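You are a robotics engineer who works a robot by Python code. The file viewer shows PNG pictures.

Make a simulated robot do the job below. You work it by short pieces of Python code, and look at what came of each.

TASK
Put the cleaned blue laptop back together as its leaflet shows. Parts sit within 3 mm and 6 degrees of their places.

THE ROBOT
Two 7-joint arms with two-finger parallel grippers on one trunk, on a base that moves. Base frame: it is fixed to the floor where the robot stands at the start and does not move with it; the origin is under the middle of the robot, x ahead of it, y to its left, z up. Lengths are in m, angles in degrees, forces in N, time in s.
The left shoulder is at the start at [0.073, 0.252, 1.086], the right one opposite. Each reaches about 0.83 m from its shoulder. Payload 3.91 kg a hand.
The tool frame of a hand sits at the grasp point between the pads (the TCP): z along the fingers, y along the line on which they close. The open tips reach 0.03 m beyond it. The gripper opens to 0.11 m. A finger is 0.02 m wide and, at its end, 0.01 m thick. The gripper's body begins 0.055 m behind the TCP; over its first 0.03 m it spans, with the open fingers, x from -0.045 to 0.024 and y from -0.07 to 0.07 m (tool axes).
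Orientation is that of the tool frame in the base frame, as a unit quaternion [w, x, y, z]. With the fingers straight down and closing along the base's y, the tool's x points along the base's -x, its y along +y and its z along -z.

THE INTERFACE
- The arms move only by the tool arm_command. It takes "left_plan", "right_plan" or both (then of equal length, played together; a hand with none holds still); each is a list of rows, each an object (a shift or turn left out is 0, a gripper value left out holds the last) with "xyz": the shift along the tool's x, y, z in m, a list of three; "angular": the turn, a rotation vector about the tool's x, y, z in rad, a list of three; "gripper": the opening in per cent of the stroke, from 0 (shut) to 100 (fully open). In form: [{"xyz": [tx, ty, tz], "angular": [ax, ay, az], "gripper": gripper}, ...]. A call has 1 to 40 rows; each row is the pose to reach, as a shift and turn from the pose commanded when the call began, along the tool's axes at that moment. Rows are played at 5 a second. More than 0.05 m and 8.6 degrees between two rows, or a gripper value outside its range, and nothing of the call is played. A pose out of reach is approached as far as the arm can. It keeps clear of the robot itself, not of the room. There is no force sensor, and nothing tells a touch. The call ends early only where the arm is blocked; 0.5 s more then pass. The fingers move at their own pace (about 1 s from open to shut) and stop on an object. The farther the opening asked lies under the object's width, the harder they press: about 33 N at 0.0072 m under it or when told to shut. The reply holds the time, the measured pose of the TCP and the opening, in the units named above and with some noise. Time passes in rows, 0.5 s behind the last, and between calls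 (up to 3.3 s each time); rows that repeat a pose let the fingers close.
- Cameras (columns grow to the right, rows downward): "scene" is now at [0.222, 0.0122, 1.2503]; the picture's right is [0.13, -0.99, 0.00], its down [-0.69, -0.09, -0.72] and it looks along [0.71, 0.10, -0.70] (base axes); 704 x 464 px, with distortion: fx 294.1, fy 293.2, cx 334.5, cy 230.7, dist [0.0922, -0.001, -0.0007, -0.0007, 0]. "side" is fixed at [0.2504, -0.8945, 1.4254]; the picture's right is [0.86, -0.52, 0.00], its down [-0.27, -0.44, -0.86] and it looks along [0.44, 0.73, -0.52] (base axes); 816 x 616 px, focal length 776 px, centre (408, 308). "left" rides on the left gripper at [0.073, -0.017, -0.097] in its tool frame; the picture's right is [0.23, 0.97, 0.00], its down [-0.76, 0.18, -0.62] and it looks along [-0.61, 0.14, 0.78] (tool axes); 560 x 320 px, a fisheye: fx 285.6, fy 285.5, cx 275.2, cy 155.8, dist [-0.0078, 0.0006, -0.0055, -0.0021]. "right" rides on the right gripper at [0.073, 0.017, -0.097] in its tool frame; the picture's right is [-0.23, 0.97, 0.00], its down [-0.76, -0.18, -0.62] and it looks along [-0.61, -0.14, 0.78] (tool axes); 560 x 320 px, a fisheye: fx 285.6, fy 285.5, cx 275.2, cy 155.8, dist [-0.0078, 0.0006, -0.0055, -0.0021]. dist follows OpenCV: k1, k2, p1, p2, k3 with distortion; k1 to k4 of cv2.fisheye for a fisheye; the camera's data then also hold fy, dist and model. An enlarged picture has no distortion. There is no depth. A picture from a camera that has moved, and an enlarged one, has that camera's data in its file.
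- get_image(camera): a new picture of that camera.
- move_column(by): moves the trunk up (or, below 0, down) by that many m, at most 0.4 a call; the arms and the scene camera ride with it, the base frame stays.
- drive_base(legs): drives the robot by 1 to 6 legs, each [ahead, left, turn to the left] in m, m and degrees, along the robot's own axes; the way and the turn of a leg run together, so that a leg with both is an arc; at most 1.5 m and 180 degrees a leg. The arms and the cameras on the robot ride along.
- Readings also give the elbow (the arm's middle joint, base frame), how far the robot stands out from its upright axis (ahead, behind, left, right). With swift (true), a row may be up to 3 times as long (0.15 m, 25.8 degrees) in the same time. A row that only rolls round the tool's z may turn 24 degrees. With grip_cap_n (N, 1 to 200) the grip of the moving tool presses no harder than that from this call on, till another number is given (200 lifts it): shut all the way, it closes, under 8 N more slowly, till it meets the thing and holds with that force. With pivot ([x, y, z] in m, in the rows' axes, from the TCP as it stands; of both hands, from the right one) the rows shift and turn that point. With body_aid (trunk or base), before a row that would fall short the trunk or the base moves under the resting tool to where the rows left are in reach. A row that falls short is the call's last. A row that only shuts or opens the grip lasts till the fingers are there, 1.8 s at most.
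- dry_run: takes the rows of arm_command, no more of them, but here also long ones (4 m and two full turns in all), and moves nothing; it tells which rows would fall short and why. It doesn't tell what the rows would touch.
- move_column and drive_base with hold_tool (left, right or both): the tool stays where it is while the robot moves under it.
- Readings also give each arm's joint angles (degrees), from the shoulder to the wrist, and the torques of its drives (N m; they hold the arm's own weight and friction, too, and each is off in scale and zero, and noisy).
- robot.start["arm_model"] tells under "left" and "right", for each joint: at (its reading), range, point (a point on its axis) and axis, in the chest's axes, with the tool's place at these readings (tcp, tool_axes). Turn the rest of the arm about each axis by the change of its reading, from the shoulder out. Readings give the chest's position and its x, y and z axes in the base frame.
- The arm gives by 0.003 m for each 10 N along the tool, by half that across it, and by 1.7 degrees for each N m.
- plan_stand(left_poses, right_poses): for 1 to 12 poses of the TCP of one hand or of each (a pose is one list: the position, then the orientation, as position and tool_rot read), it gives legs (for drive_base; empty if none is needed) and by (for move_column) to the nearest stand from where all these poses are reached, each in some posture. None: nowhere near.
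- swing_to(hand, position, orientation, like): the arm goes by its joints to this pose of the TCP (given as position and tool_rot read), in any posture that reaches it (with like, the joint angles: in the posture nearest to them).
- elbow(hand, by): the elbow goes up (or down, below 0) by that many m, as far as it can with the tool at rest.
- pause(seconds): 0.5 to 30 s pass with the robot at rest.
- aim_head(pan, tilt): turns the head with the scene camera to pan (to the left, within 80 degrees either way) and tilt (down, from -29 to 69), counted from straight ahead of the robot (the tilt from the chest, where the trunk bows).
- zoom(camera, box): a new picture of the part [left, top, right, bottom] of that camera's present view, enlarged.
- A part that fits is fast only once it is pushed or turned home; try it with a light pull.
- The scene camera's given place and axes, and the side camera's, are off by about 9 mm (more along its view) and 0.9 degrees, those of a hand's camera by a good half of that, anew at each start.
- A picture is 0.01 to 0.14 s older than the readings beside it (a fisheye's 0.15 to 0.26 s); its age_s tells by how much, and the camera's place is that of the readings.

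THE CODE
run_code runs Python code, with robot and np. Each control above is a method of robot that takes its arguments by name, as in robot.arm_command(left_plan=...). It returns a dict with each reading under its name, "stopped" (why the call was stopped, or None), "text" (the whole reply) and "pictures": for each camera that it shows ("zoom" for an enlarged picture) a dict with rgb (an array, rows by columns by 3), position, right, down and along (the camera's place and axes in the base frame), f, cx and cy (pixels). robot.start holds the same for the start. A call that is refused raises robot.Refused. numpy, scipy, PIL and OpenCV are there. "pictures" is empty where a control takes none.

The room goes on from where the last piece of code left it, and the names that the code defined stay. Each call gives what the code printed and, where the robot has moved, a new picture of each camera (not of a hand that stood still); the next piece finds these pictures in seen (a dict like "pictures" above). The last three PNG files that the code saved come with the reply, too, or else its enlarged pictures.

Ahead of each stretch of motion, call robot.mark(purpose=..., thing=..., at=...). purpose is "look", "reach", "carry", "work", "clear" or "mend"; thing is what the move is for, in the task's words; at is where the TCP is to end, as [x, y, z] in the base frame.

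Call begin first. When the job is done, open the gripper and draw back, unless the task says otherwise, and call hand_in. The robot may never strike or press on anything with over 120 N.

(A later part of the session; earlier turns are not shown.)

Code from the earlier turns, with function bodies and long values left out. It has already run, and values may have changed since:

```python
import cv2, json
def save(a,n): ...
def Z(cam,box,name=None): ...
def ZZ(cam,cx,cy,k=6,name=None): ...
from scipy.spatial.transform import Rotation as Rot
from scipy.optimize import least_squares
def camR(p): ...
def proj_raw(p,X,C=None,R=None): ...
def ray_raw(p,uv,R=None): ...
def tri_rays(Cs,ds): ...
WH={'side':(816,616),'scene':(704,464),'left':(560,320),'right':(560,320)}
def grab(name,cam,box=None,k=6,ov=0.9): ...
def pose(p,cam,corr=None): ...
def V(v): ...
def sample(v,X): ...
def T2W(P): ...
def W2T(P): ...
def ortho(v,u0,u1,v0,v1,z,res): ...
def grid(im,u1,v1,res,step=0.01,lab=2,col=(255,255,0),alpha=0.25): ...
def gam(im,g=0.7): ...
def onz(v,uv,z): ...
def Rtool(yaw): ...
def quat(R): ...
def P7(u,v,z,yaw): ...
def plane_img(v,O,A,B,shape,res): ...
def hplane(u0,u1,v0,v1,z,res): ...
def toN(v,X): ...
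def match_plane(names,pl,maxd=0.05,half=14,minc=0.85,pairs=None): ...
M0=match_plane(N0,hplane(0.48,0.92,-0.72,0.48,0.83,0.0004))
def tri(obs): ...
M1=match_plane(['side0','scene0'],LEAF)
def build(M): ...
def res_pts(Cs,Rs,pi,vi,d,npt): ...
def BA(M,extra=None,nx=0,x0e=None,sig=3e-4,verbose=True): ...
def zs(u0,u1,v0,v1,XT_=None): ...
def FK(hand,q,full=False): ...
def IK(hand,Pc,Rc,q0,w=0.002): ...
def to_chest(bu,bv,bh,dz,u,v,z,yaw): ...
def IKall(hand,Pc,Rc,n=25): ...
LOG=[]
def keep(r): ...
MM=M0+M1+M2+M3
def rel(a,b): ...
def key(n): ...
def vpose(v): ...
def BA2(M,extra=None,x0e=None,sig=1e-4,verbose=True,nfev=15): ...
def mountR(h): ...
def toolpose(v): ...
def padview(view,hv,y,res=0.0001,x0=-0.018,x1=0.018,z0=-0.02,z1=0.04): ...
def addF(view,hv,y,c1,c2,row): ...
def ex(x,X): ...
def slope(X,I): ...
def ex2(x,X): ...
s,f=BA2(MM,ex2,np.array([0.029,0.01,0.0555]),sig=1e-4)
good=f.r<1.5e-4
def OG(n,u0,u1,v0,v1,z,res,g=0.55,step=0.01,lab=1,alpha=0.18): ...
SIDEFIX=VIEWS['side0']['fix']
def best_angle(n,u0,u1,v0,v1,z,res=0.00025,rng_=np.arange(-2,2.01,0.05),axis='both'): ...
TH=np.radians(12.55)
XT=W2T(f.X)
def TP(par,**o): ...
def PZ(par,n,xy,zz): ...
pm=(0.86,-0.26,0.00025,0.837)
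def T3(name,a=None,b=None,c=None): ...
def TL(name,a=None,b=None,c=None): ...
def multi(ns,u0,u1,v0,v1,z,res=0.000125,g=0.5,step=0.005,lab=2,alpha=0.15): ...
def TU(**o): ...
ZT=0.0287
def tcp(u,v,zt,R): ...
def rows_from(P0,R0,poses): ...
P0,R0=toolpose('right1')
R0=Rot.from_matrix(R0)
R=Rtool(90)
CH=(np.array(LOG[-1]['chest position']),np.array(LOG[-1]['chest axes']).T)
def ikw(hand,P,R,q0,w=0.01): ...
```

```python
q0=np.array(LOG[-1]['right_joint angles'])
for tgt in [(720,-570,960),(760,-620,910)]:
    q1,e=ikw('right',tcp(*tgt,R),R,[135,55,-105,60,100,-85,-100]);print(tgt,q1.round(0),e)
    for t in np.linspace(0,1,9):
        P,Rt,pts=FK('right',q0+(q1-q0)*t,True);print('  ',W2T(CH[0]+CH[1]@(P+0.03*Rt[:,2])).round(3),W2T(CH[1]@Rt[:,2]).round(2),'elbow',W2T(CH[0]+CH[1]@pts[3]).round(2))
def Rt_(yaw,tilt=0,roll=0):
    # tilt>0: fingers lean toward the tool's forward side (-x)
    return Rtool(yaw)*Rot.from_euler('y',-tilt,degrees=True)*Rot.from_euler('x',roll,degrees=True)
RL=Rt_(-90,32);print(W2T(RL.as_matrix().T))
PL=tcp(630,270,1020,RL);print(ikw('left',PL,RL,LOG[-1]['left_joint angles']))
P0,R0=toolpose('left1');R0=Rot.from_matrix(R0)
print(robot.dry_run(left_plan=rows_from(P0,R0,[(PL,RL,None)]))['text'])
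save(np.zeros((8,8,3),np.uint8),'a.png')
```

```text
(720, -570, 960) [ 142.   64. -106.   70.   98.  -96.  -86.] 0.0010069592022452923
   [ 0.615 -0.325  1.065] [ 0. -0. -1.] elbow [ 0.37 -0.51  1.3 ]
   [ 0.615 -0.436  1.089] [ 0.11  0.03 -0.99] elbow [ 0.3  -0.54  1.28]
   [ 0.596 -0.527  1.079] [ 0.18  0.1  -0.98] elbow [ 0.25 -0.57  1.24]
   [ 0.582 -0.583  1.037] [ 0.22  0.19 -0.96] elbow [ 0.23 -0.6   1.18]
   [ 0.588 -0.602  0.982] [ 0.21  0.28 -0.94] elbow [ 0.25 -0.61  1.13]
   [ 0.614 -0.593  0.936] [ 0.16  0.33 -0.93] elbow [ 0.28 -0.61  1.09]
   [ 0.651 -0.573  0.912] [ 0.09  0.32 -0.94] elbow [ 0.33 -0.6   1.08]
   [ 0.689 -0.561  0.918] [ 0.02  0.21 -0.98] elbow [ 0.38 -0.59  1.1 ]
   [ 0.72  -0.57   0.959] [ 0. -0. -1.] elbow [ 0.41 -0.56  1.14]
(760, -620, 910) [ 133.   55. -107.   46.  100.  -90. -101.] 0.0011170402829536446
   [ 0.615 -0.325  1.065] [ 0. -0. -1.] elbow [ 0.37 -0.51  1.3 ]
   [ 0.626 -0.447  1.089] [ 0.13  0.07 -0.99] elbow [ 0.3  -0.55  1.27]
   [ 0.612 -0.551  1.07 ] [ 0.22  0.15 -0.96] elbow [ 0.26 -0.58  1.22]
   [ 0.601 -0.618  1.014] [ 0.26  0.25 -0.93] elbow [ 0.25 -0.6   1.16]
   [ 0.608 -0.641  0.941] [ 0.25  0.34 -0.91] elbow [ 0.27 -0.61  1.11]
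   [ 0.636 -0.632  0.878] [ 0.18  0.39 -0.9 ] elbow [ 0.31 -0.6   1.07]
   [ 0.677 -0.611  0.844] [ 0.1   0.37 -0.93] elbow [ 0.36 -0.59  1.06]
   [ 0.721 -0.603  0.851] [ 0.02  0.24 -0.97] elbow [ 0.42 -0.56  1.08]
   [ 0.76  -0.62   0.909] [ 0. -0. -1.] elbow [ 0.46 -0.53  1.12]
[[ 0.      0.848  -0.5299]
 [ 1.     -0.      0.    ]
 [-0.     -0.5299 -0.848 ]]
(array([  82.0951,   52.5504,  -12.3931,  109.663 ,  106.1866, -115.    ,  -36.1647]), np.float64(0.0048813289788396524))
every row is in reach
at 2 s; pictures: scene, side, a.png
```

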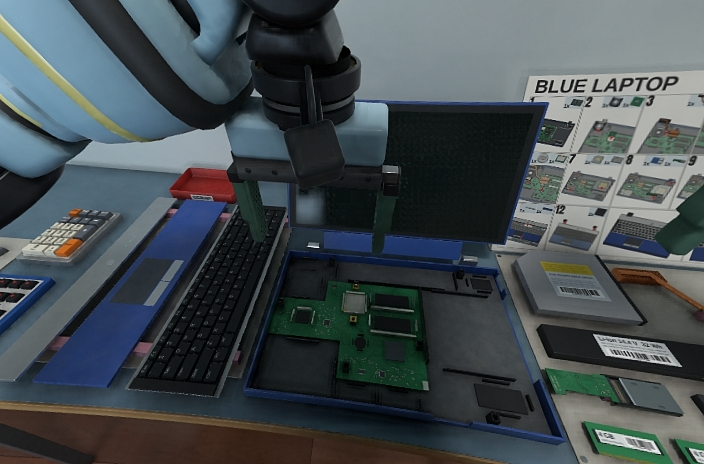

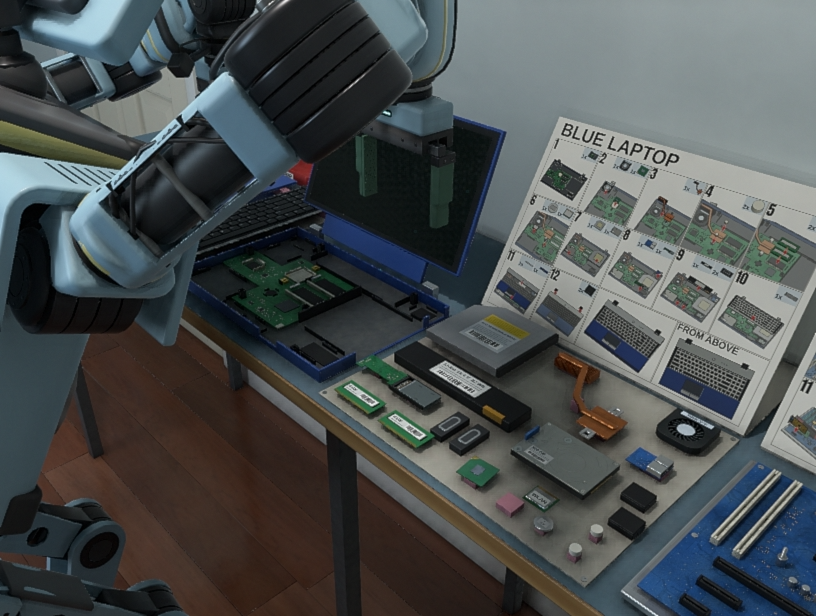

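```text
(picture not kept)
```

```python
def PR(c): R=Rt_(*c[3:6]); return tcp(c[0],c[1],c[2],R),R
def par(P,R):
    R=Rot.from_matrix(R) if isinstance(R,np.ndarray) else R
    tip=W2T(P+R.apply([0,0,ZT]))*1000
    M=Rot.from_euler('z',-TH)*R*Rot.from_quat([0,1,0,0]).inv()
    a=M.as_euler('ZYX',degrees=True)
    return np.r_[tip,a[0],-a[1],-a[2]]
print(par(*PR([600,10,900,40,12,7])))
CMD={};GAP={'left':110.,'right':110.}
def plan(hand,wps,smooth=0.4):
    # wps: (pose6 or None, gap or None, speed mm/s) or ('wait',seconds,gap)
    c=CMD[hand].copy();g=GAP[hand];ts=[0];xs=[np.r_[c,g]]
    for w in wps:
        if isinstance(w[0],str): T=w[1];n=c;g2=g if len(w)<3 or w[2] is None else w[2]
        else:
            n=np.array(list(w[0])+[0]*(6-len(w[0])),float);g2=g if w[1] is None else w[1]
            (Pa,Ra),(Pb,Rb)=PR(c),PR(n);T=max(np.linalg.norm(Pb-Pa)*1000/w[2],np.linalg.norm(n[3:]-c[3:])/40,0.05)
        ts.append(ts[-1]+T);xs.append(np.r_[n,g2]);c=n;g=g2
    ts=np.array(ts);xs=np.array(xs);N=int(np.ceil((ts[-1]+smooth)/0.2-1e-6));out=[]
    for k in range(1,N+1):
        t=(ts[-1]+smooth)*k/N-smooth/2+np.linspace(-smooth/2,smooth/2,21)
        out.append([np.interp(t,ts,xs[:,j]).mean() for j in range(7)])
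    out[-1]=list(xs[-1]);return np.array(out)
def play(hand,rows,show=True,**kw):
    r=None
    for i in range(0,len(rows),40):
        ch=rows[i:i+40];P0,R0=PR(CMD[hand]);pl=[];g=GAP[hand]
        for x in ch:
            pl.append(PR(x[:6])+((x[6],) if abs(x[6]-g)>1e-6 else (None,)));g=x[6]
        r=keep(robot.arm_command(**{hand+'_plan':rows_from(P0,R0,pl)},**kw))
        CMD[hand]=np.array(ch[-1][:6]);GAP[hand]=float(ch[-1][6])
        if r['stopped']: print('STOPPED',r['stopped']);print(r['text']);break
    if show: status(hand,r)
    return r
def status(hand,r):
    q=r[hand+'_tool_rot'];m=par(np.array(r[hand+'_position']),Rot.from_quat([q[1],q[2],q[3],q[0]]))
    print('t',r['time_s'],hand,'cmd',CMD[hand].round(1),'read-cmd',(m-CMD[hand]).round(1),'gap',round(r[hand+'_finger_gap']*1000,1),'q',np.round(r[hand+'_joint angles']),'tq',np.round(r[hand+'_joint torques'],1))
def go(hand,wps,smooth=0.4,**kw): return play(hand,plan(hand,wps,smooth),**kw)
def mark(purpose,thing,c):
    c=list(c)+[0]*(6-len(c));robot.mark(purpose=purpose,thing=thing,at=[float(a) for a in PR(c)[0]])
CMD['left']=par(*toolpose('left1'));CMD['left'][3:]=[-0.71,0,0];print(CMD['left'])
mark('reach','fan',[779.5,-642,836,90])
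c=np.array([720,-570,975,90,0,0.]);P,R=PR(c);q1,e=ikw('right',P,R,[135,55,-105,60,100,-85,-100]);print(q1,e)
r=keep(robot.swing_to(hand='right',position=[float(a) for a in P],orientation=quat(R),like=[float(a) for a in q1]));CMD['right']=c;print(r['text']);status('right',r)
```

```text
[600.  10. 900.  40.  12.   7.]
[ 614.8459   25.2508 1039.4477   -0.71      0.        0.    ]
[ 143.6062   63.5079 -105.8752   69.2258   97.7089  -97.9825  -85.8498] 0.0009662400985755653
time_s: 7.8
left_position: [0.5956, 0.1576, 1.0668]
left_tool_rot: [0.0, -0.104, 0.995, 0.001]
left_finger_gap: 0.1098
left_joint angles: [125.1, 17.5, -63.8, 103.6, 101.2, -115.5, 89.6]
left_joint torques: [19.56, 0.94, 8.68, -0.24, 0.01, -0.26, -0.18]
left_elbow: [0.5058, 0.4185, 1.1163]
right_position: [0.8272, -0.4004, 1.004]
right_tool_rot: [-0.001, 0.781, -0.624, 0.002]
right_finger_gap: 0.11
right_joint angles: [140.0, 64.0, -98.8, 69.3, 94.7, -100.6, -85.8]
right_joint torques: [16.86, -4.02, 8.02, -1.02, 0.27, 0.03, -0.32]
right_elbow: [0.5291, -0.4596, 1.1349]
trunk travel left (down, up): [-0.35, 0.164]
robot x, y, heading: [0.1873, 0.0201, 11.9]
stands out: [0.611, 0.307, 0.394, 0.642]
chest position: [0.241, 0.0298, 1.0919]
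chest axes: [[0.8392, 0.1761, -0.5145], [-0.2054, 0.9787, 0.0], [0.5035, 0.1057, 0.8575]]
head pan, tilt: [7.7, 44.3]
t 7.8 right cmd [ 720. -570.  975.   90.    0.    0.] read-cmd [ 0.5 -0.6  0.3  0.2 -0.1  0.2] gap 110.0 q [ 140.   64.  -99.   69.   95. -101.  -86.] tq [16.9 -4.   8.  -1.   0.3  0.  -0.3]
at 8 s; pictures: scene, right, side
```

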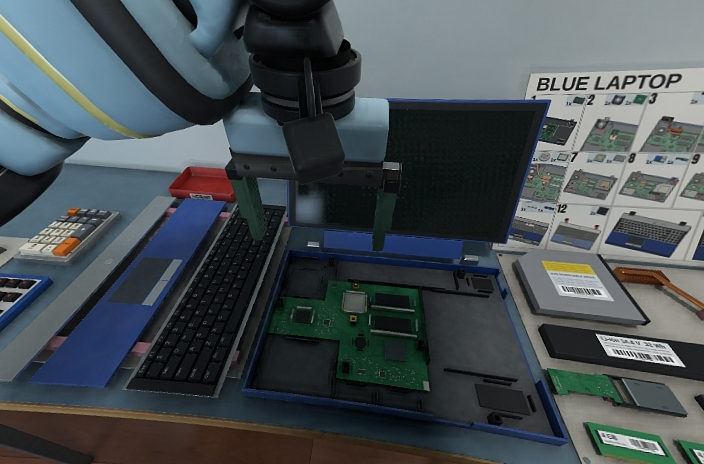

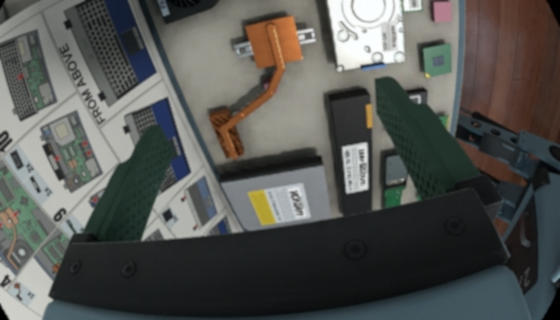

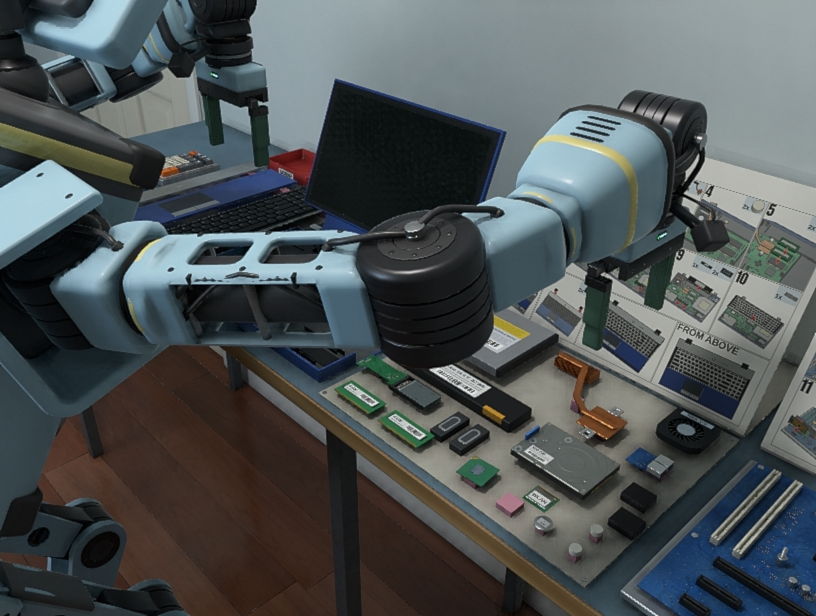

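```python
LRES=0.00025;LH=14
def patches(v,X,A,B,h):
    k=np.arange(-h,h+1)*LRES;out=[];n=max(1,30000//len(k))
    for i in range(0,len(X),n):
        G=X[i:i+n,None,None,:]+k[None,:,None,None]*A[i:i+n,None,None,:]+k[None,None,:,None]*B[i:i+n,None,None,:]
        im=sample(v,G.reshape(-1,len(k),3));out.append(cv2.cvtColor(im,cv2.COLOR_RGB2GRAY).reshape(-1,len(k),len(k)))
    return np.concatenate(out)
def make_lm(X,src,leaf):
    n=len(X);A=np.tile(T2W([-1,0,0]),(n,1));B=np.tile(T2W([0,-1,0]),(n,1));A[leaf]=LUP
    Pt=np.zeros((n,2*LH+1,2*LH+1),np.uint8)
    for s_ in set(src):
        I=np.array([i for i in range(n) if src[i]==s_]);Pt[I]=patches(s_,X[I],A[I],B[I],LH)
    return dict(X=X,A=A,B=B,P=Pt,on=np.ones(n,bool))
nM0,nM1=len(M0),len(M1)
isleaf=np.zeros(len(MM),bool);isleaf[nM0:nM0+nM1]=True
Lp=XT[isleaf&good&(XT[:,1]>-0.69)];co=np.linalg.lstsq(np.c_[Lp[:,2],Lp[:,1],np.ones(len(Lp))],Lp[:,0],rcond=None)[0];print('leaflet u=',co,np.std(Lp[:,0]-np.c_[Lp[:,2],Lp[:,1],np.ones(len(Lp))]@co))
LUP=-T2W([co[0],0,1])/np.hypot(co[0],1)
sel={}
for i,m in enumerate(MM):
    if f.r[i]>1e-4: continue
    x=XT[i]
    if not isleaf[i] and not(0.82<x[2]<0.858 and x[0]<0.92): continue
    if not isleaf[i] and x[0]>0.82 and x[1]<0.1: continue
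    ds=[vpose(V(n))[1]@d for n,d in m.items()];ang=np.degrees(np.arccos(ds[0]@ds[1]))
    if ang<14: continue
    cell=0.012 if isleaf[i] else 0.005
    k=tuple((x/cell).astype(int)[:2])+(isleaf[i],)
    if k not in sel or ang>sel[k][0]: sel[k]=(ang,i)
I=np.array([i for a,i in sel.values()]);pref=['scene1','scene0','side0','side1','left1','right1','left0','right0']
src=[[p for p in pref if p in MM[i]][0] for i in I]
LM=make_lm(f.X[I],src,isleaf[I]);print(len(I),isleaf[I].sum())
def subpix(c):
    y,x=np.unravel_index(c.argmax(),c.shape)
    if y in(0,c.shape[0]-1) or x in(0,c.shape[1]-1): return None
    g=np.array([c[y,x+1]-c[y,x-1],c[y+1,x]-c[y-1,x]])/2
    h=(c[y+1,x+1]+c[y-1,x-1]-c[y+1,x-1]-c[y-1,x+1])/4
    Hs=np.array([[c[y,x+1]-2*c[y,x]+c[y,x-1],h],[h,c[y+1,x]-2*c[y,x]+c[y-1,x]]])
    if np.linalg.eigvalsh(-Hs)[0]<0.003: return None
    d=-np.linalg.solve(Hs,g)
    if np.abs(d).max()>1: return None
    return np.array([x,y])+d,c.max()
def resect(v,mask=None,S=18,minc=0.75,verbose=True):
    v=V(v);v.pop('fix',None);v.pop('noise',None);C0,R0=vpose(v);x=np.zeros(6);W,H=WH[v['cam']]
    if v['cam']=='side': v['fix']=SIDEFIX;return
    on=LM['on'] if mask is None else LM['on']&mask
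    for it,s_ in enumerate((S,5)):
        C,R=vpose(v);uv=proj_raw(v['base'],LM['X'],C,R);z=(LM['X']-C)@R[:,2]
        I=np.where(on&(z>0.03)&(uv[:,0]>5)&(uv[:,0]<W-5)&(uv[:,1]>5)&(uv[:,1]<H-5))[0]
        if len(I)<3: print('no landmarks');return None
        Pn=patches(v,LM['X'][I],LM['A'][I],LM['B'][I],LH+s_);Xs=[];ds=[]
        for i,p in zip(I,Pn):
            o=subpix(cv2.matchTemplate(p,LM['P'][i],cv2.TM_CCOEFF_NORMED))
            if o is None or o[1]<minc: continue
            d=(o[0]-s_)*LRES;Xo=LM['X'][i]+d[0]*LM['B'][i]+d[1]*LM['A'][i];q=(Xo-C)@R;Xs.append(LM['X'][i]);ds.append(q/np.linalg.norm(q))
        if len(Xs)<3: print('too few matches',len(Xs));v.pop('fix',None);return None
        Xs=np.array(Xs);ds=np.array(ds)
        def g(x,sg):
            e=np.cross(Xs-(C0+x[3:]),ds@(Rot.from_rotvec(x[:3]).as_matrix()@R0).T);g.e=np.linalg.norm(e,axis=1)
            r=g.e/sg;w=np.sqrt(np.log1p(r*r)/(r*r+1e-12))
            return np.r_[(e/sg*w[:,None]).ravel(),x[:3]/np.radians(0.12),x[3:]/0.0015]
        for sg in ((0.002,0.0006,0.0002) if it==0 else (0.00015,)): s=least_squares(g,x,args=(sg,),x_scale=0.001);x=s.x
        v['fix']=(C0+x[3:],Rot.from_rotvec(x[:3]).as_matrix()@R0)
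    g(x,1);v['inl']=(Xs[g.e<0.0003],ds[g.e<0.0003]);v['dx']=x
    if verbose: print('resect',v['cam'],'n',len(Xs),'inl',(g.e<0.0003).sum(),'med mm',round(np.median(g.e)*1000,2),'shift',(W2T(x[3:])*1000).round(1),'rot',np.degrees(W2T(x[:3])).round(2))
    return x
NV=[0];OFF={'left':np.zeros(6),'right':np.zeros(6)};HIST=[]
def look(hand,k=3.5,box=(0,0,560,230),**kw):
    NV[0]+=1;n='%s_%d'%(hand[0],NV[0]);v=grab(n,hand,list(box),k);x=resect(v,**kw)
    vis=par(*toolpose(v));d=vis-CMD[hand];d[3]=(d[3]+180)%360-180;v['tip']=CMD[hand]+d;v['cmd']=CMD[hand].copy();v['gap']=LOG[-1][hand+'_finger_gap']*1000
    if x is not None: OFF[hand]=d;HIST.append(n)
    print(n,'vis',v['tip'].round(2),'vis-cmd',d.round(2));return n
n=look('right',k=5,box=(0,0,560,320))
save(np.zeros((8,8,3),np.uint8),'a.png')
im=plane_img(n,T2W([co[0]*1.03+co[1]*-0.45+co[2],-0.26,1.03]),LUP,T2W([0,-1,0]),(950,1750),0.00025);save(gam(im,0.9),'a.png')
```

```text
leaflet u= [0.5773 0.0003 0.3544] 0.00029101797203471023
952 282
resect right n 345 inl 344 med mm 0.06 shift [ 0.2 -1.7  0.4] rot [ 0.3   0.12 -0.31]
r_1 vis [ 719.19 -570.24  976.48   89.86    0.19   -0.03] vis-cmd [-0.81 -0.24  1.48 -0.14  0.19 -0.03]
at 8 s; pictures: a.png
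```

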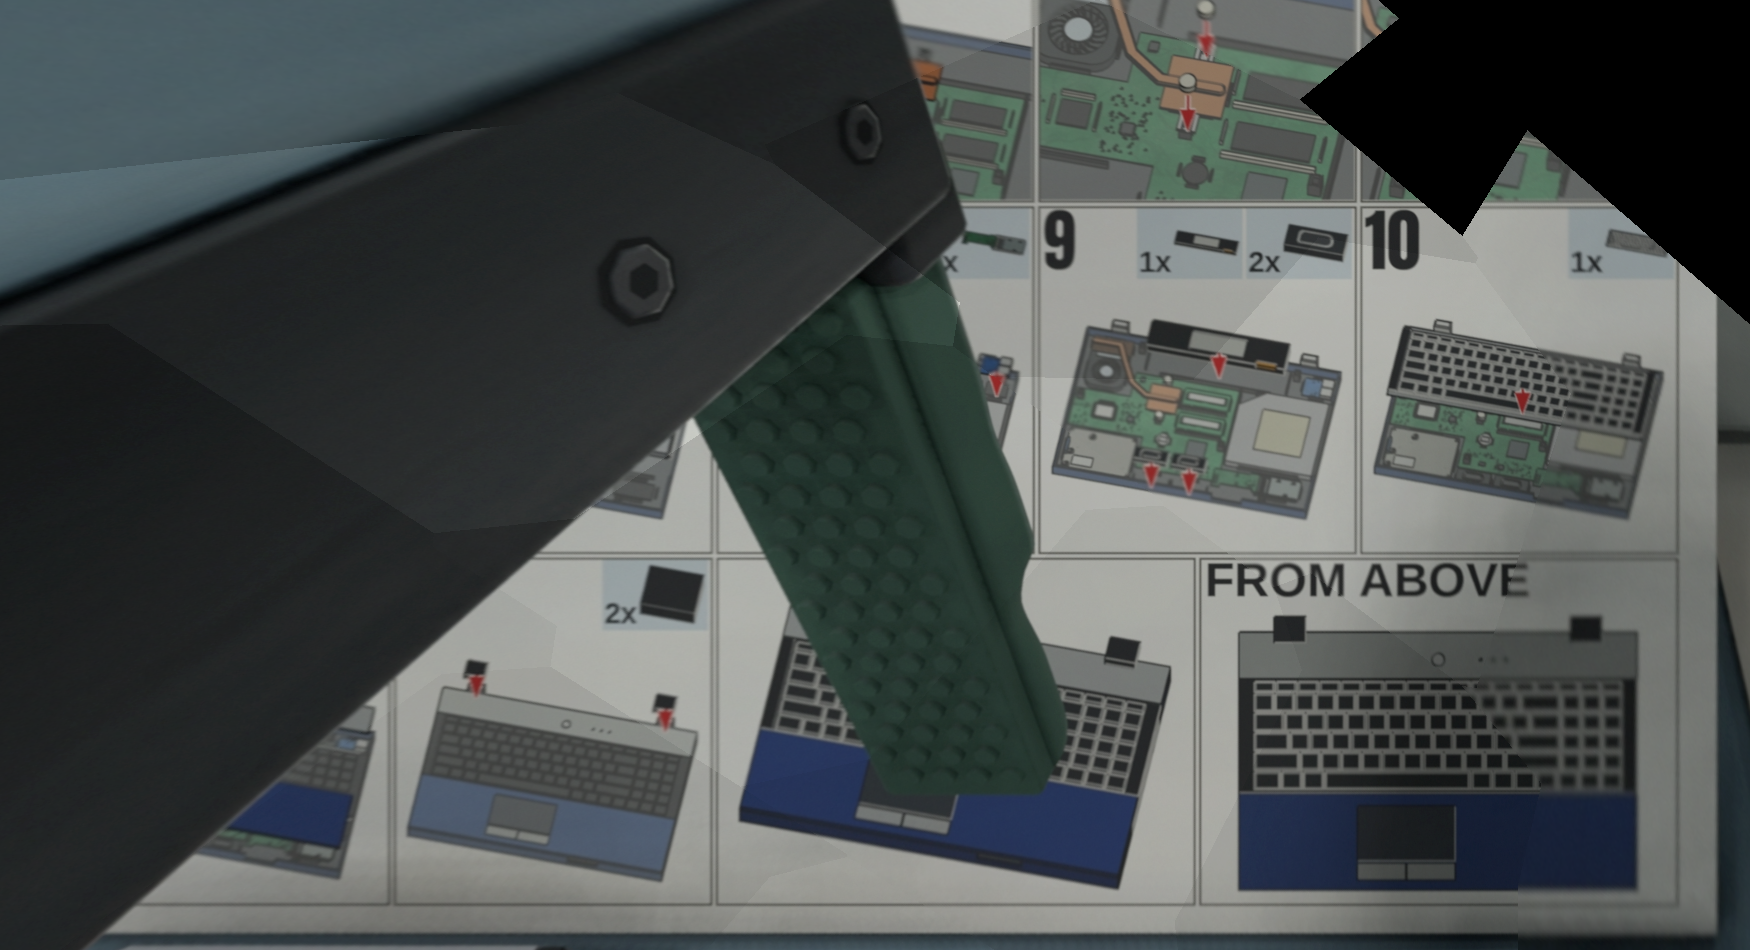

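```python
def leaf(n,z1,v1,h,w,res): return plane_img(n,T2W([co[0]*z1+co[1]*v1+co[2],v1,z1]),LUP,T2W([0,-1,0]),(int(h/res),int(w/res)),res)
save(gam(leaf('side0',1.055,-0.27,0.19,0.25,0.00014),0.8),'a.png')
save(gam(leaf('side0',1.055,-0.51,0.19,0.18,0.00014),0.8),'b.png')
save(gam(leaf('scene0',1.055,-0.58,0.10,0.11,0.00014),0.8),'c.png')
```

```text
at 8 s; pictures: a.png, b.png, c.png
```

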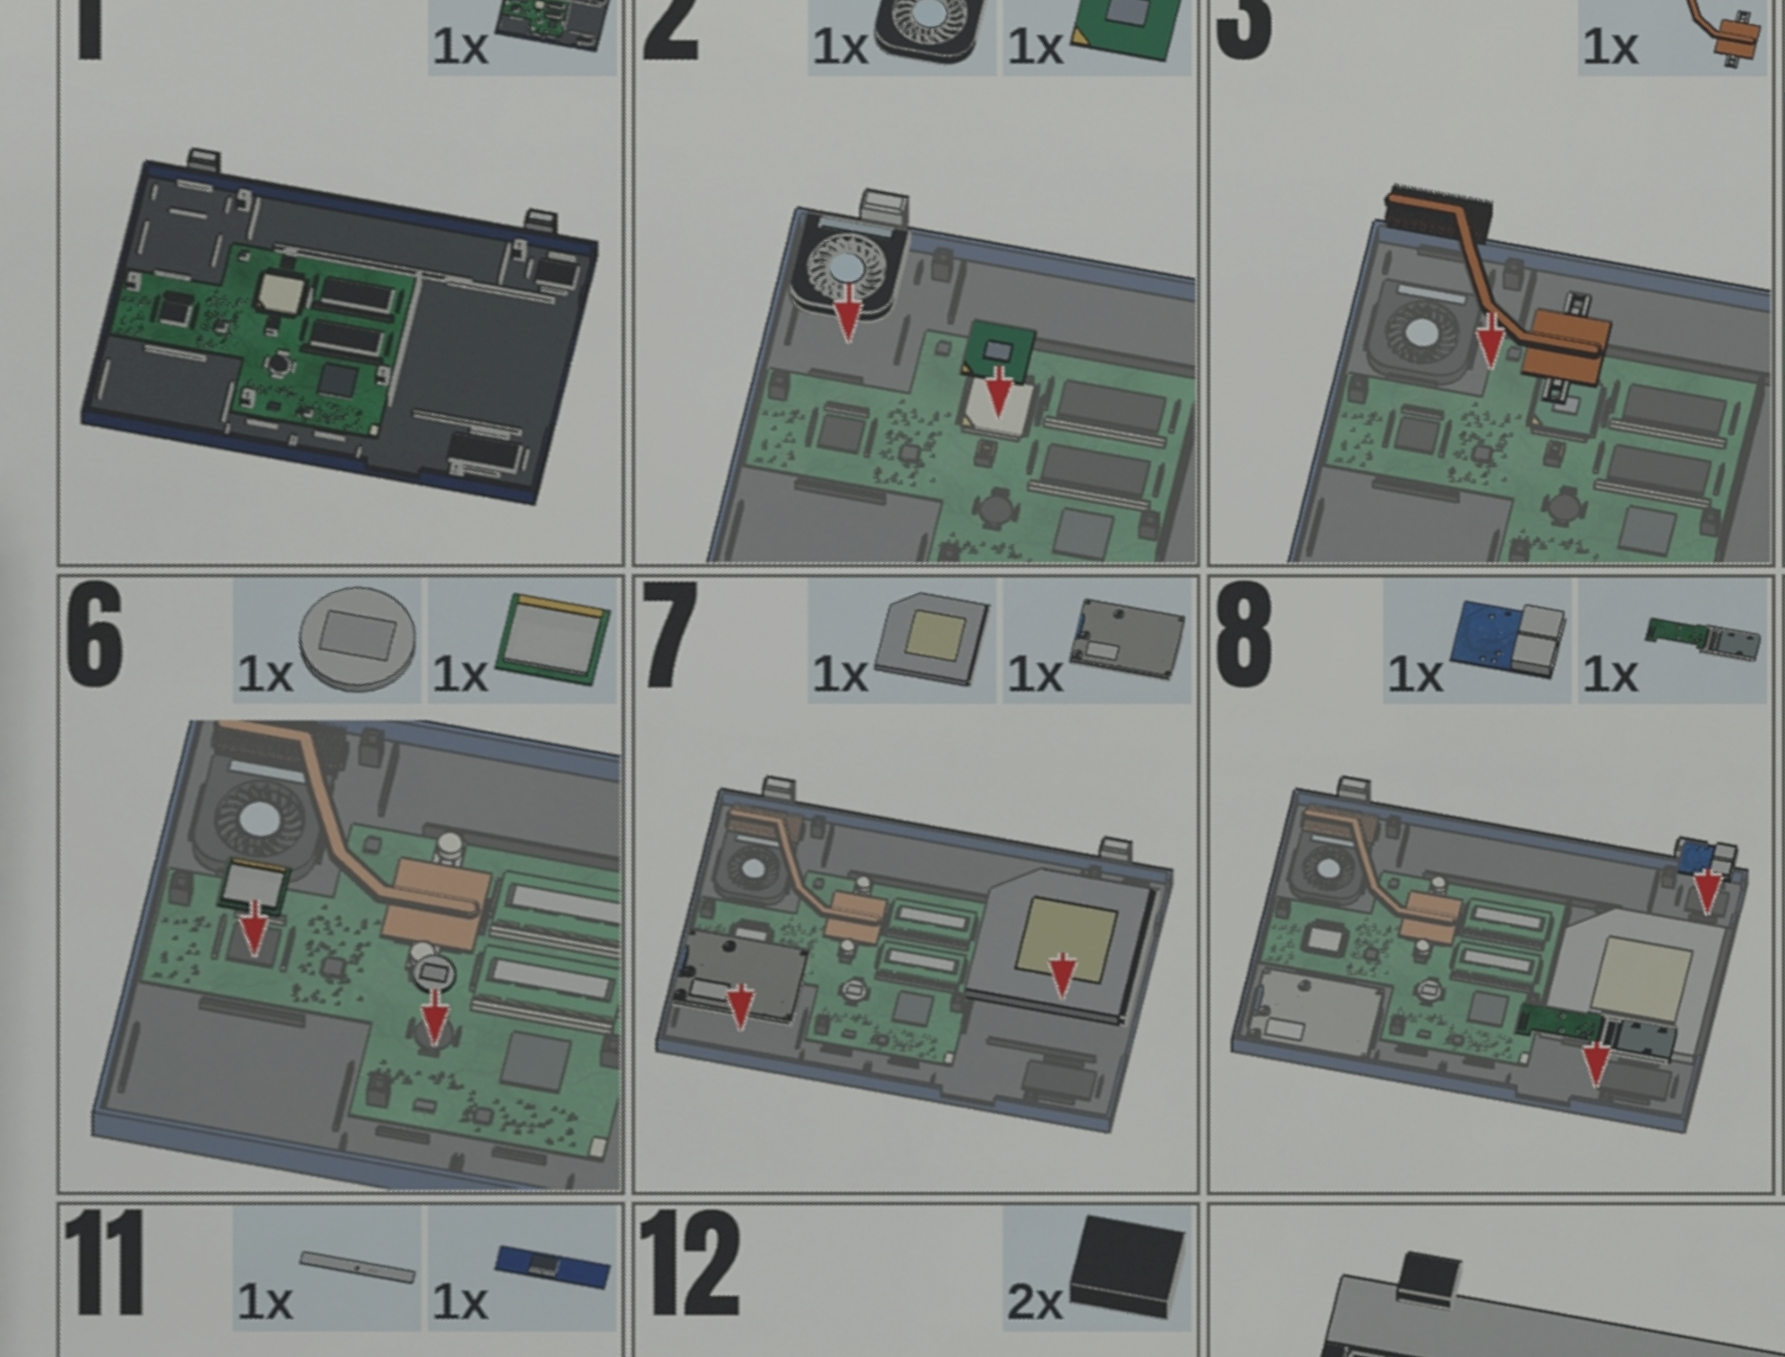

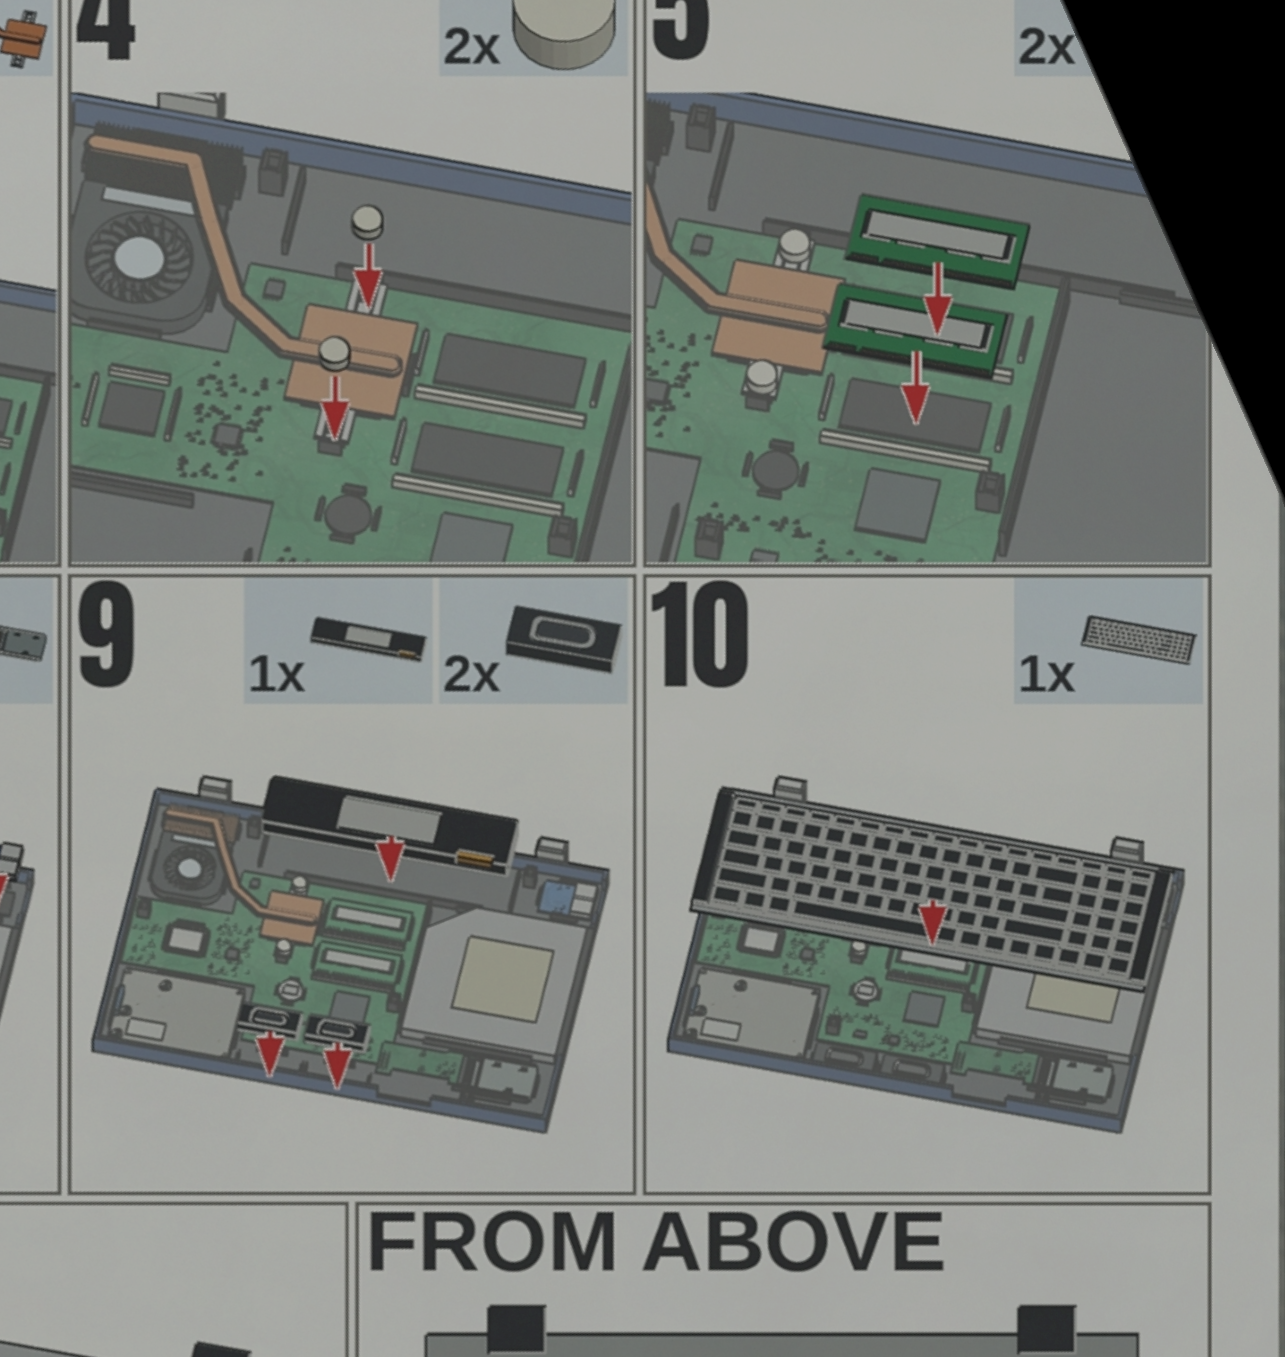

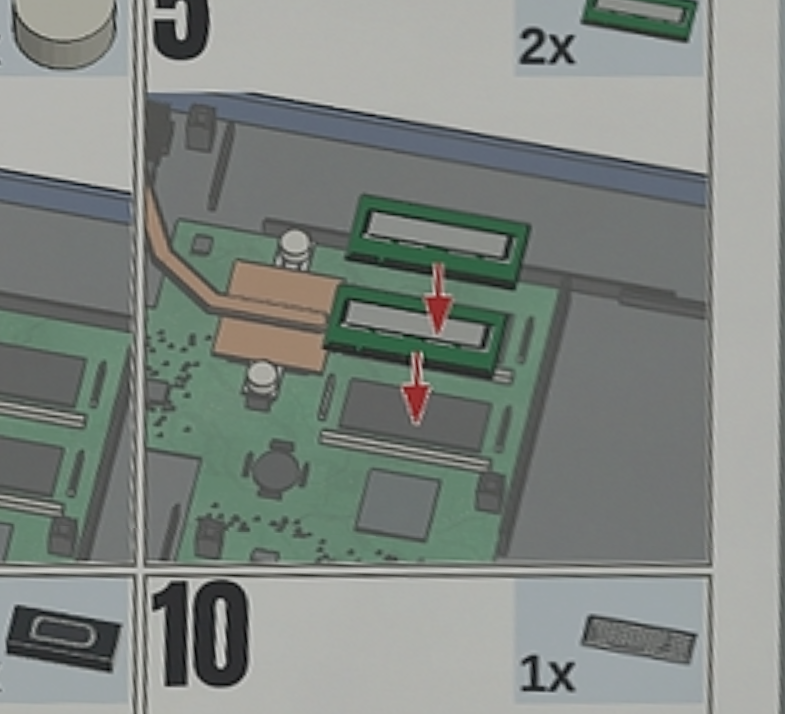

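```python
def play2(rl,rr,**kw):
    n=max(len(rl),len(rr));pad=lambda r:np.vstack([r]+[r[-1:]]*(n-len(r)));rows={'left':pad(rl),'right':pad(rr)}
    for i in range(0,n,40):
        a={}
        for h in rows:
            ch=rows[h][i:i+40];P0,R0=PR(CMD[h]);pl=[];g=GAP[h]
            for x in ch: pl.append(PR(x[:6])+((x[6],) if abs(x[6]-g)>1e-6 else (None,)));g=x[6]
            a[h+'_plan']=rows_from(P0,R0,pl)
        r=keep(robot.arm_command(**a,**kw))
        for h in rows: x=rows[h][i:i+40][-1];CMD[h]=np.array(x[:6]);GAP[h]=float(x[6])
        if r['stopped']: print('STOPPED',r['stopped']);print(r['text']);break
    status('left',r);status('right',r);return r
def M(c,h='right'):
    c=np.array(list(c)+[0]*(6-len(c)),float);return c-OFF[h]
OFF['right'][3:]=0
rl=plan('left',[([615,285,1000,-90,32,0],None,150)])
rr=plan('right',[(M([775,-638,890,90]),72,120),(M([779.5,-642,856,90]),70,60)])
print(len(rl),len(rr))
r=play2(rl,rr)
n=look('right',k=4)
save(multi([n],0.72,0.84,-0.70,-0.58,0.8395),'a.png')
```

```text
14 11
t 11.0 left cmd [ 615.  285. 1000.  -90.   32.    0.] read-cmd [ 1.6  0.7 -1.9  0.2  0.2  0.1] gap 109.8 q [110.  78. -60. 113. 121. -88. -50.] tq [12.3  2.9  9.2  0.8  0.3  0.1 -0.2]
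t 11.0 right cmd [ 780.3 -641.8  854.5   90.     0.     0. ] read-cmd [ 1.8 -0.9  1.2 -0.   0.  -0.3] gap 70.1 q [ 121.   42.  -98.   16.   97.  -88. -117.] tq [22.8  1.1  1.7 -1.2  0.2  0.1 -0.3]
resect right n 43 inl 39 med mm 0.09 shift [-0.5  0.8  0.3] rot [ 0.07  0.04 -0.04]
r_2 vis [ 780.36 -641.8   857.36   90.06    0.07   -0.27] vis-cmd [ 0.04 -0.04  2.83  0.06  0.07 -0.27]
at 11 s; pictures: scene, right, left, side, a.png
```

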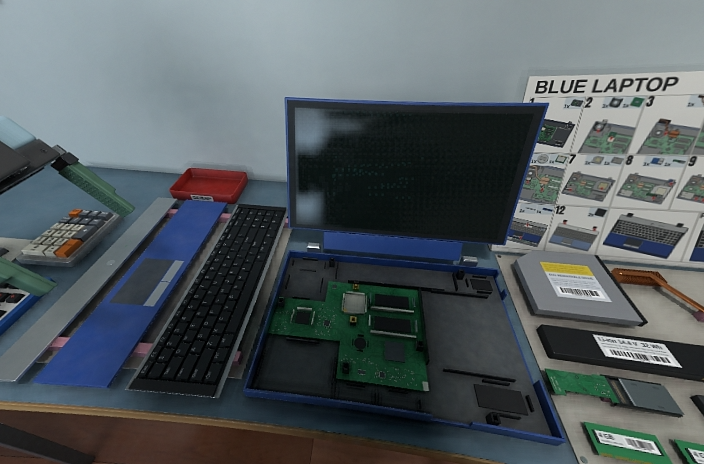

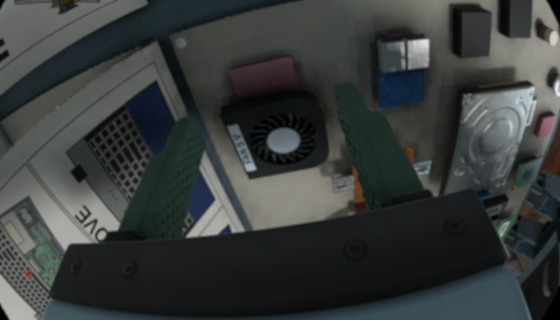

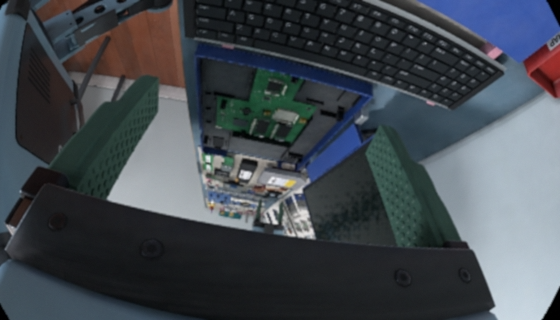

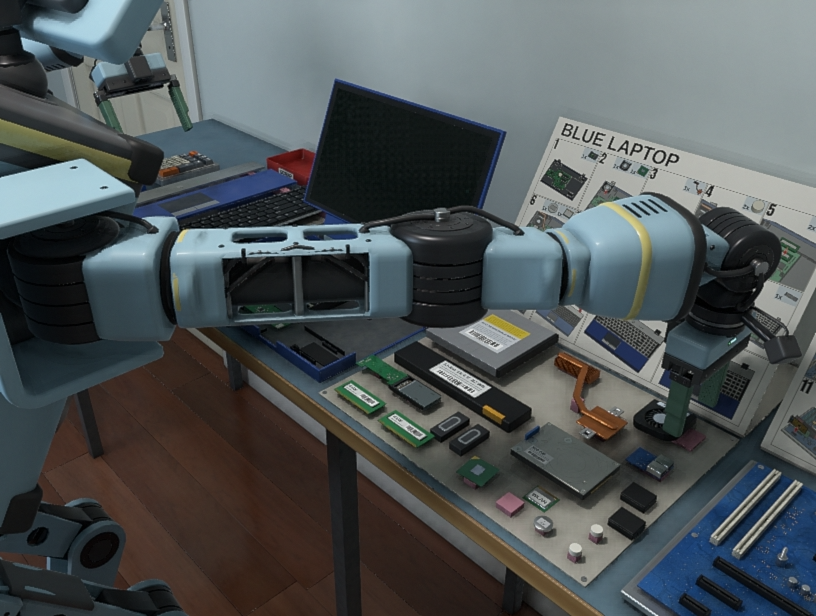

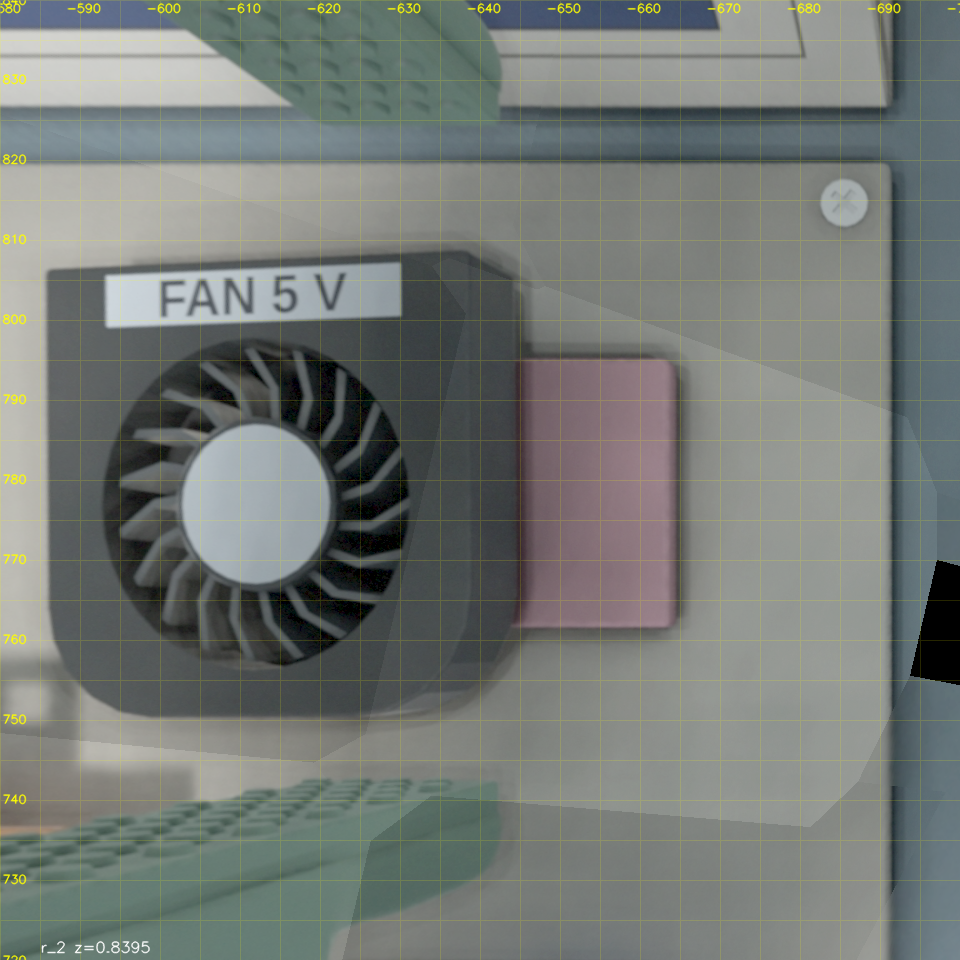

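```python
def side(name,box,k=6):
    v=grab(name,'side',list(box),k);v['fix']=SIDEFIX;return name
side('s2',[610,380,740,470])
save(multi(['r_2','s2'],0.73,0.83,-0.67,-0.57,0.837,g=0.6),'a.png')
save(gam(V('s2')['tiles'][0]['rgb'],0.7),'b.png')
save(np.hstack([padview('r_2','r_2',0.0358),padview('r_2','r_2',-0.0358),padview('s2','r_2',0.0358),padview('s2','r_2',-0.0358)]),'c.png')
```

```text
at 11 s; pictures: a.png, b.png, c.png
```

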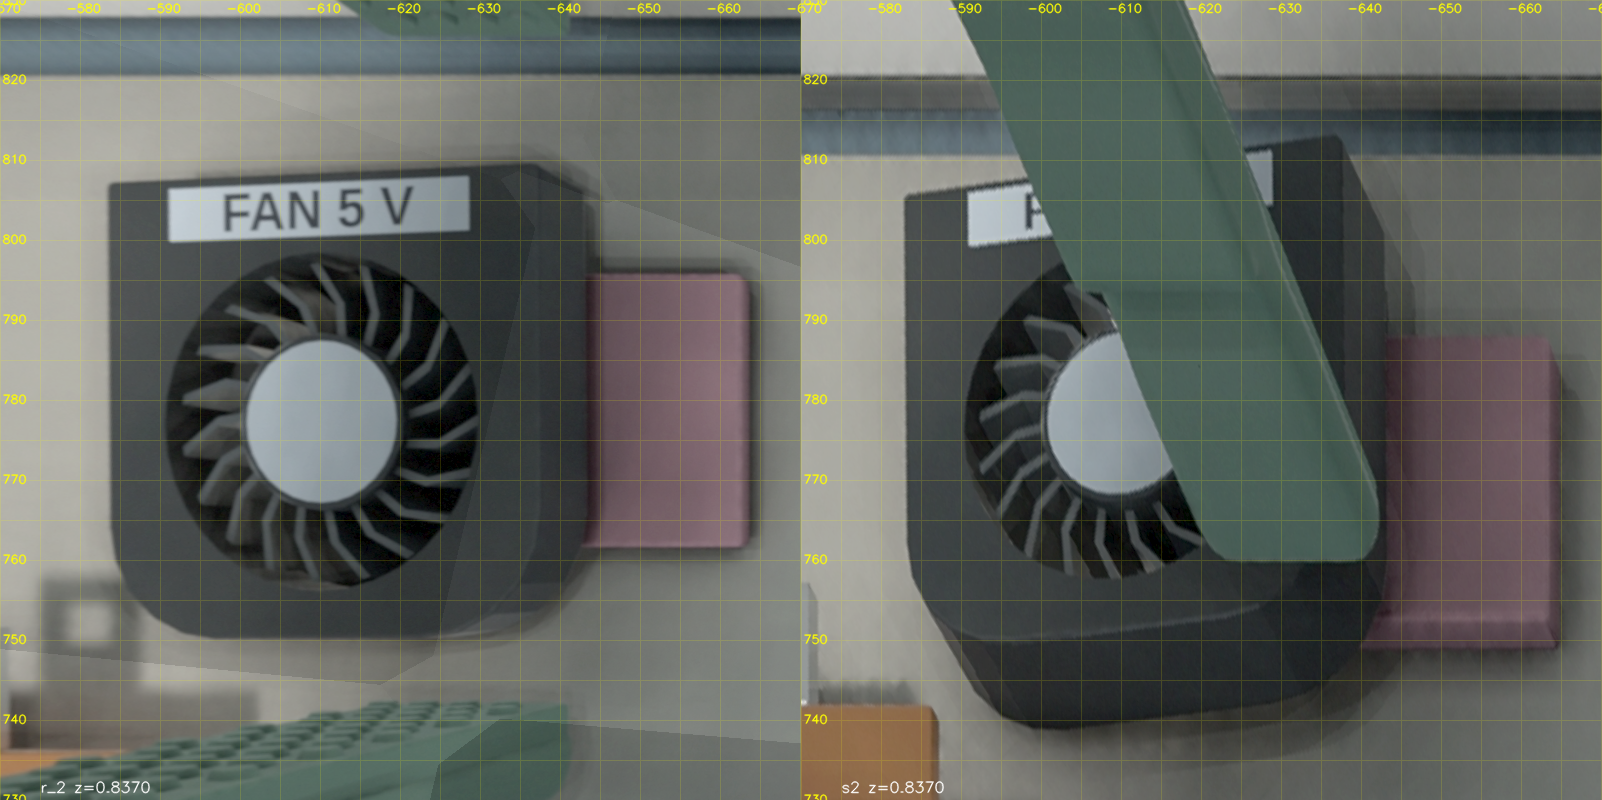

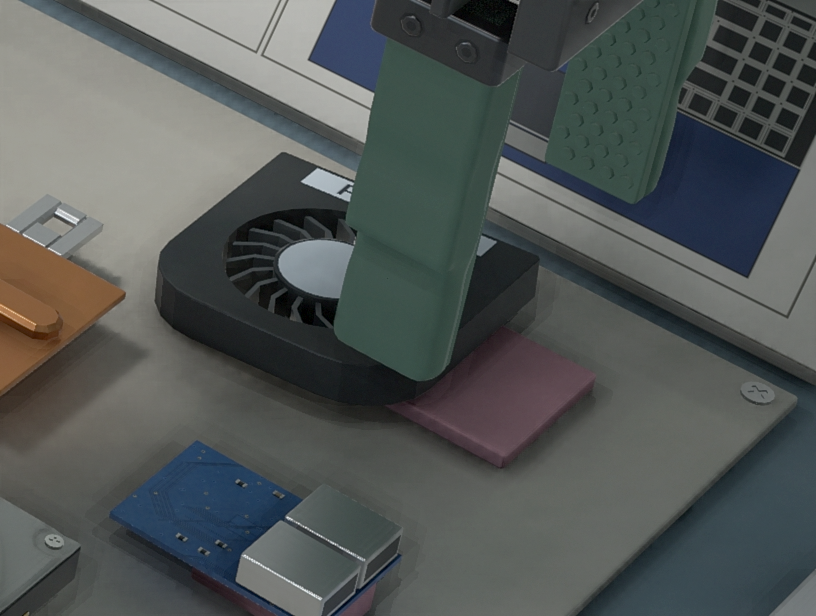

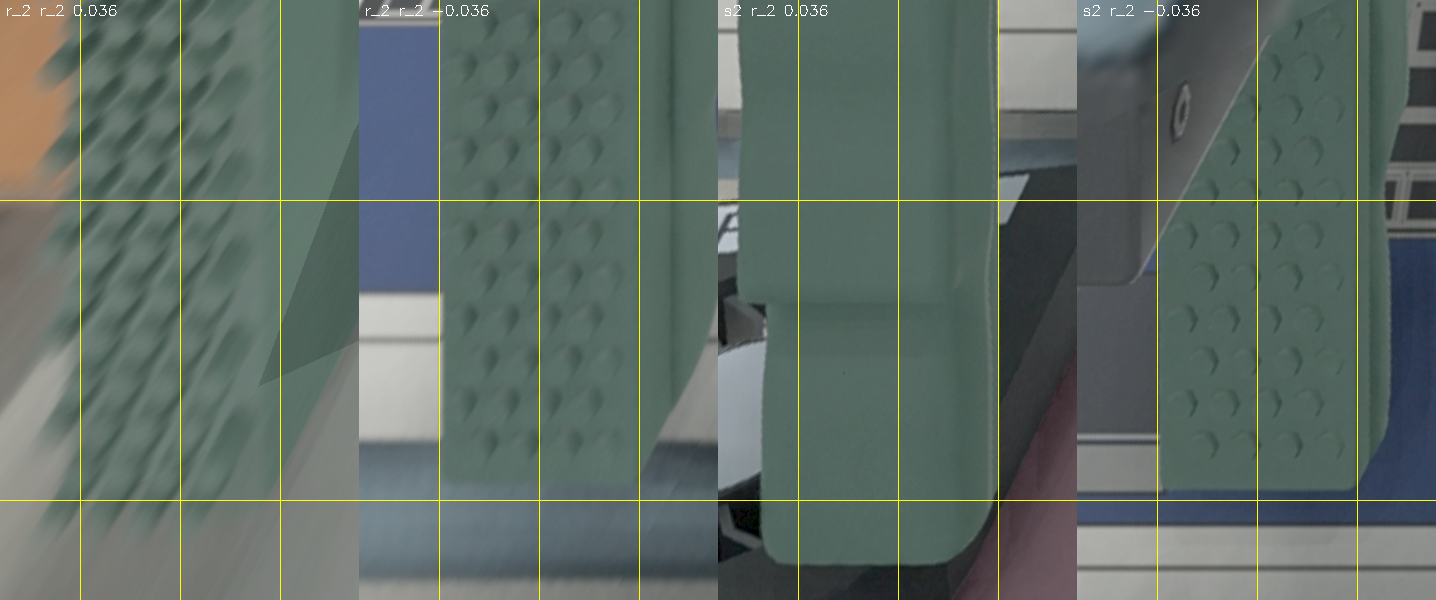

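```python
pp=(0.83,-0.57,0.000125,0.837)
for nm,a,b in [('BL',(108,184),(105,196)),('BR',(541,163),(540,136)),('lab TL',(168,189),(168,193)),('lab BL',(169,241),(169,246)),('lab TR',(469,177),(472,150)),('lab BR',(469,230),(472,204)),('foam BR',(749,274),(754,337))]:
    print(nm,*TP(pp,r_2=a,s2=b))
print(PZ(pp,'r_2',(200,638),835.5),PZ(pp,'s2',(220,640),835.5),PZ(pp,'r_2',(322,421),837.2))
print(PZ(pp,'s2',(230,728),825.5),PZ(pp,'s2',(230,728),826.5))
```

```text
BL [ 807.5 -582.2  835.5] 0.05
BR [ 808.4 -639.3  840.5] 0.11
lab TL [ 806.5 -590.7  836.6] 0.05
lab BL [ 800.  -590.7  836.5] 0.06
lab TR [ 806.7 -630.8  840.6] 0.04
lab BR [ 800.3 -630.6  840.3] 0.05
foam BR [ 797.7 -660.8  829.1] 0.1
[ 750.1 -593.8  835.5] [ 751.8 -596.7  835.5] [ 777.4 -610.4  837.2]
[ 752.4 -592.3  825.5] [ 751.2 -592.9  826.5]
at 11 s; pictures: none, as the robot has not moved
```

```python
OFF['right'][3:]=[0,0,-0.15]
G=np.array([779.1,-611.2,834.0,90.4,-5.5,0])
mark('reach','fan',G)
r=go('right',[(M([779.1,-612,848,90.4,-5.5]),70,70),(M(G),70,35)])
def pm_(u0,u1,v0,v1):
    x=W2T(LM['X'])*1000;return (x[:,0]>u0)&(x[:,0]<u1)&(x[:,1]>v0)&(x[:,1]<v1)&(x[:,2]<860)
LM['on']&=~pm_(745,812,-675,-610)
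n=look('right',k=4);print(V(n)['tip']-G)
save(multi([n],0.73,0.83,-0.66,-0.56,0.838,g=0.6),'a.png')
```

```text
t 12.6 right cmd [ 779.1 -611.2  831.2   90.4   -5.5    0.2] read-cmd [ 0.8 -1.2 -0.   0.2  0.2 -0. ] gap 70.1 q [ 121.   52. -100.   46.   92.  -82.  -97.] tq [21.1  0.7  5.8 -1.3  0.2  0.2 -0.4]
resect right n 61 inl 55 med mm 0.11 shift [-0.2 -0.3  1. ] rot [-0.   0.1  0. ]
r_3 vis [ 779.02 -611.94  834.42   90.58   -5.36    0.2 ] vis-cmd [-0.03 -0.78  3.26  0.18  0.14  0.05]
[-0.0761 -0.7367  0.4235  0.177   0.1445  0.1955]
at 13 s; pictures: scene, right, side, a.png
```

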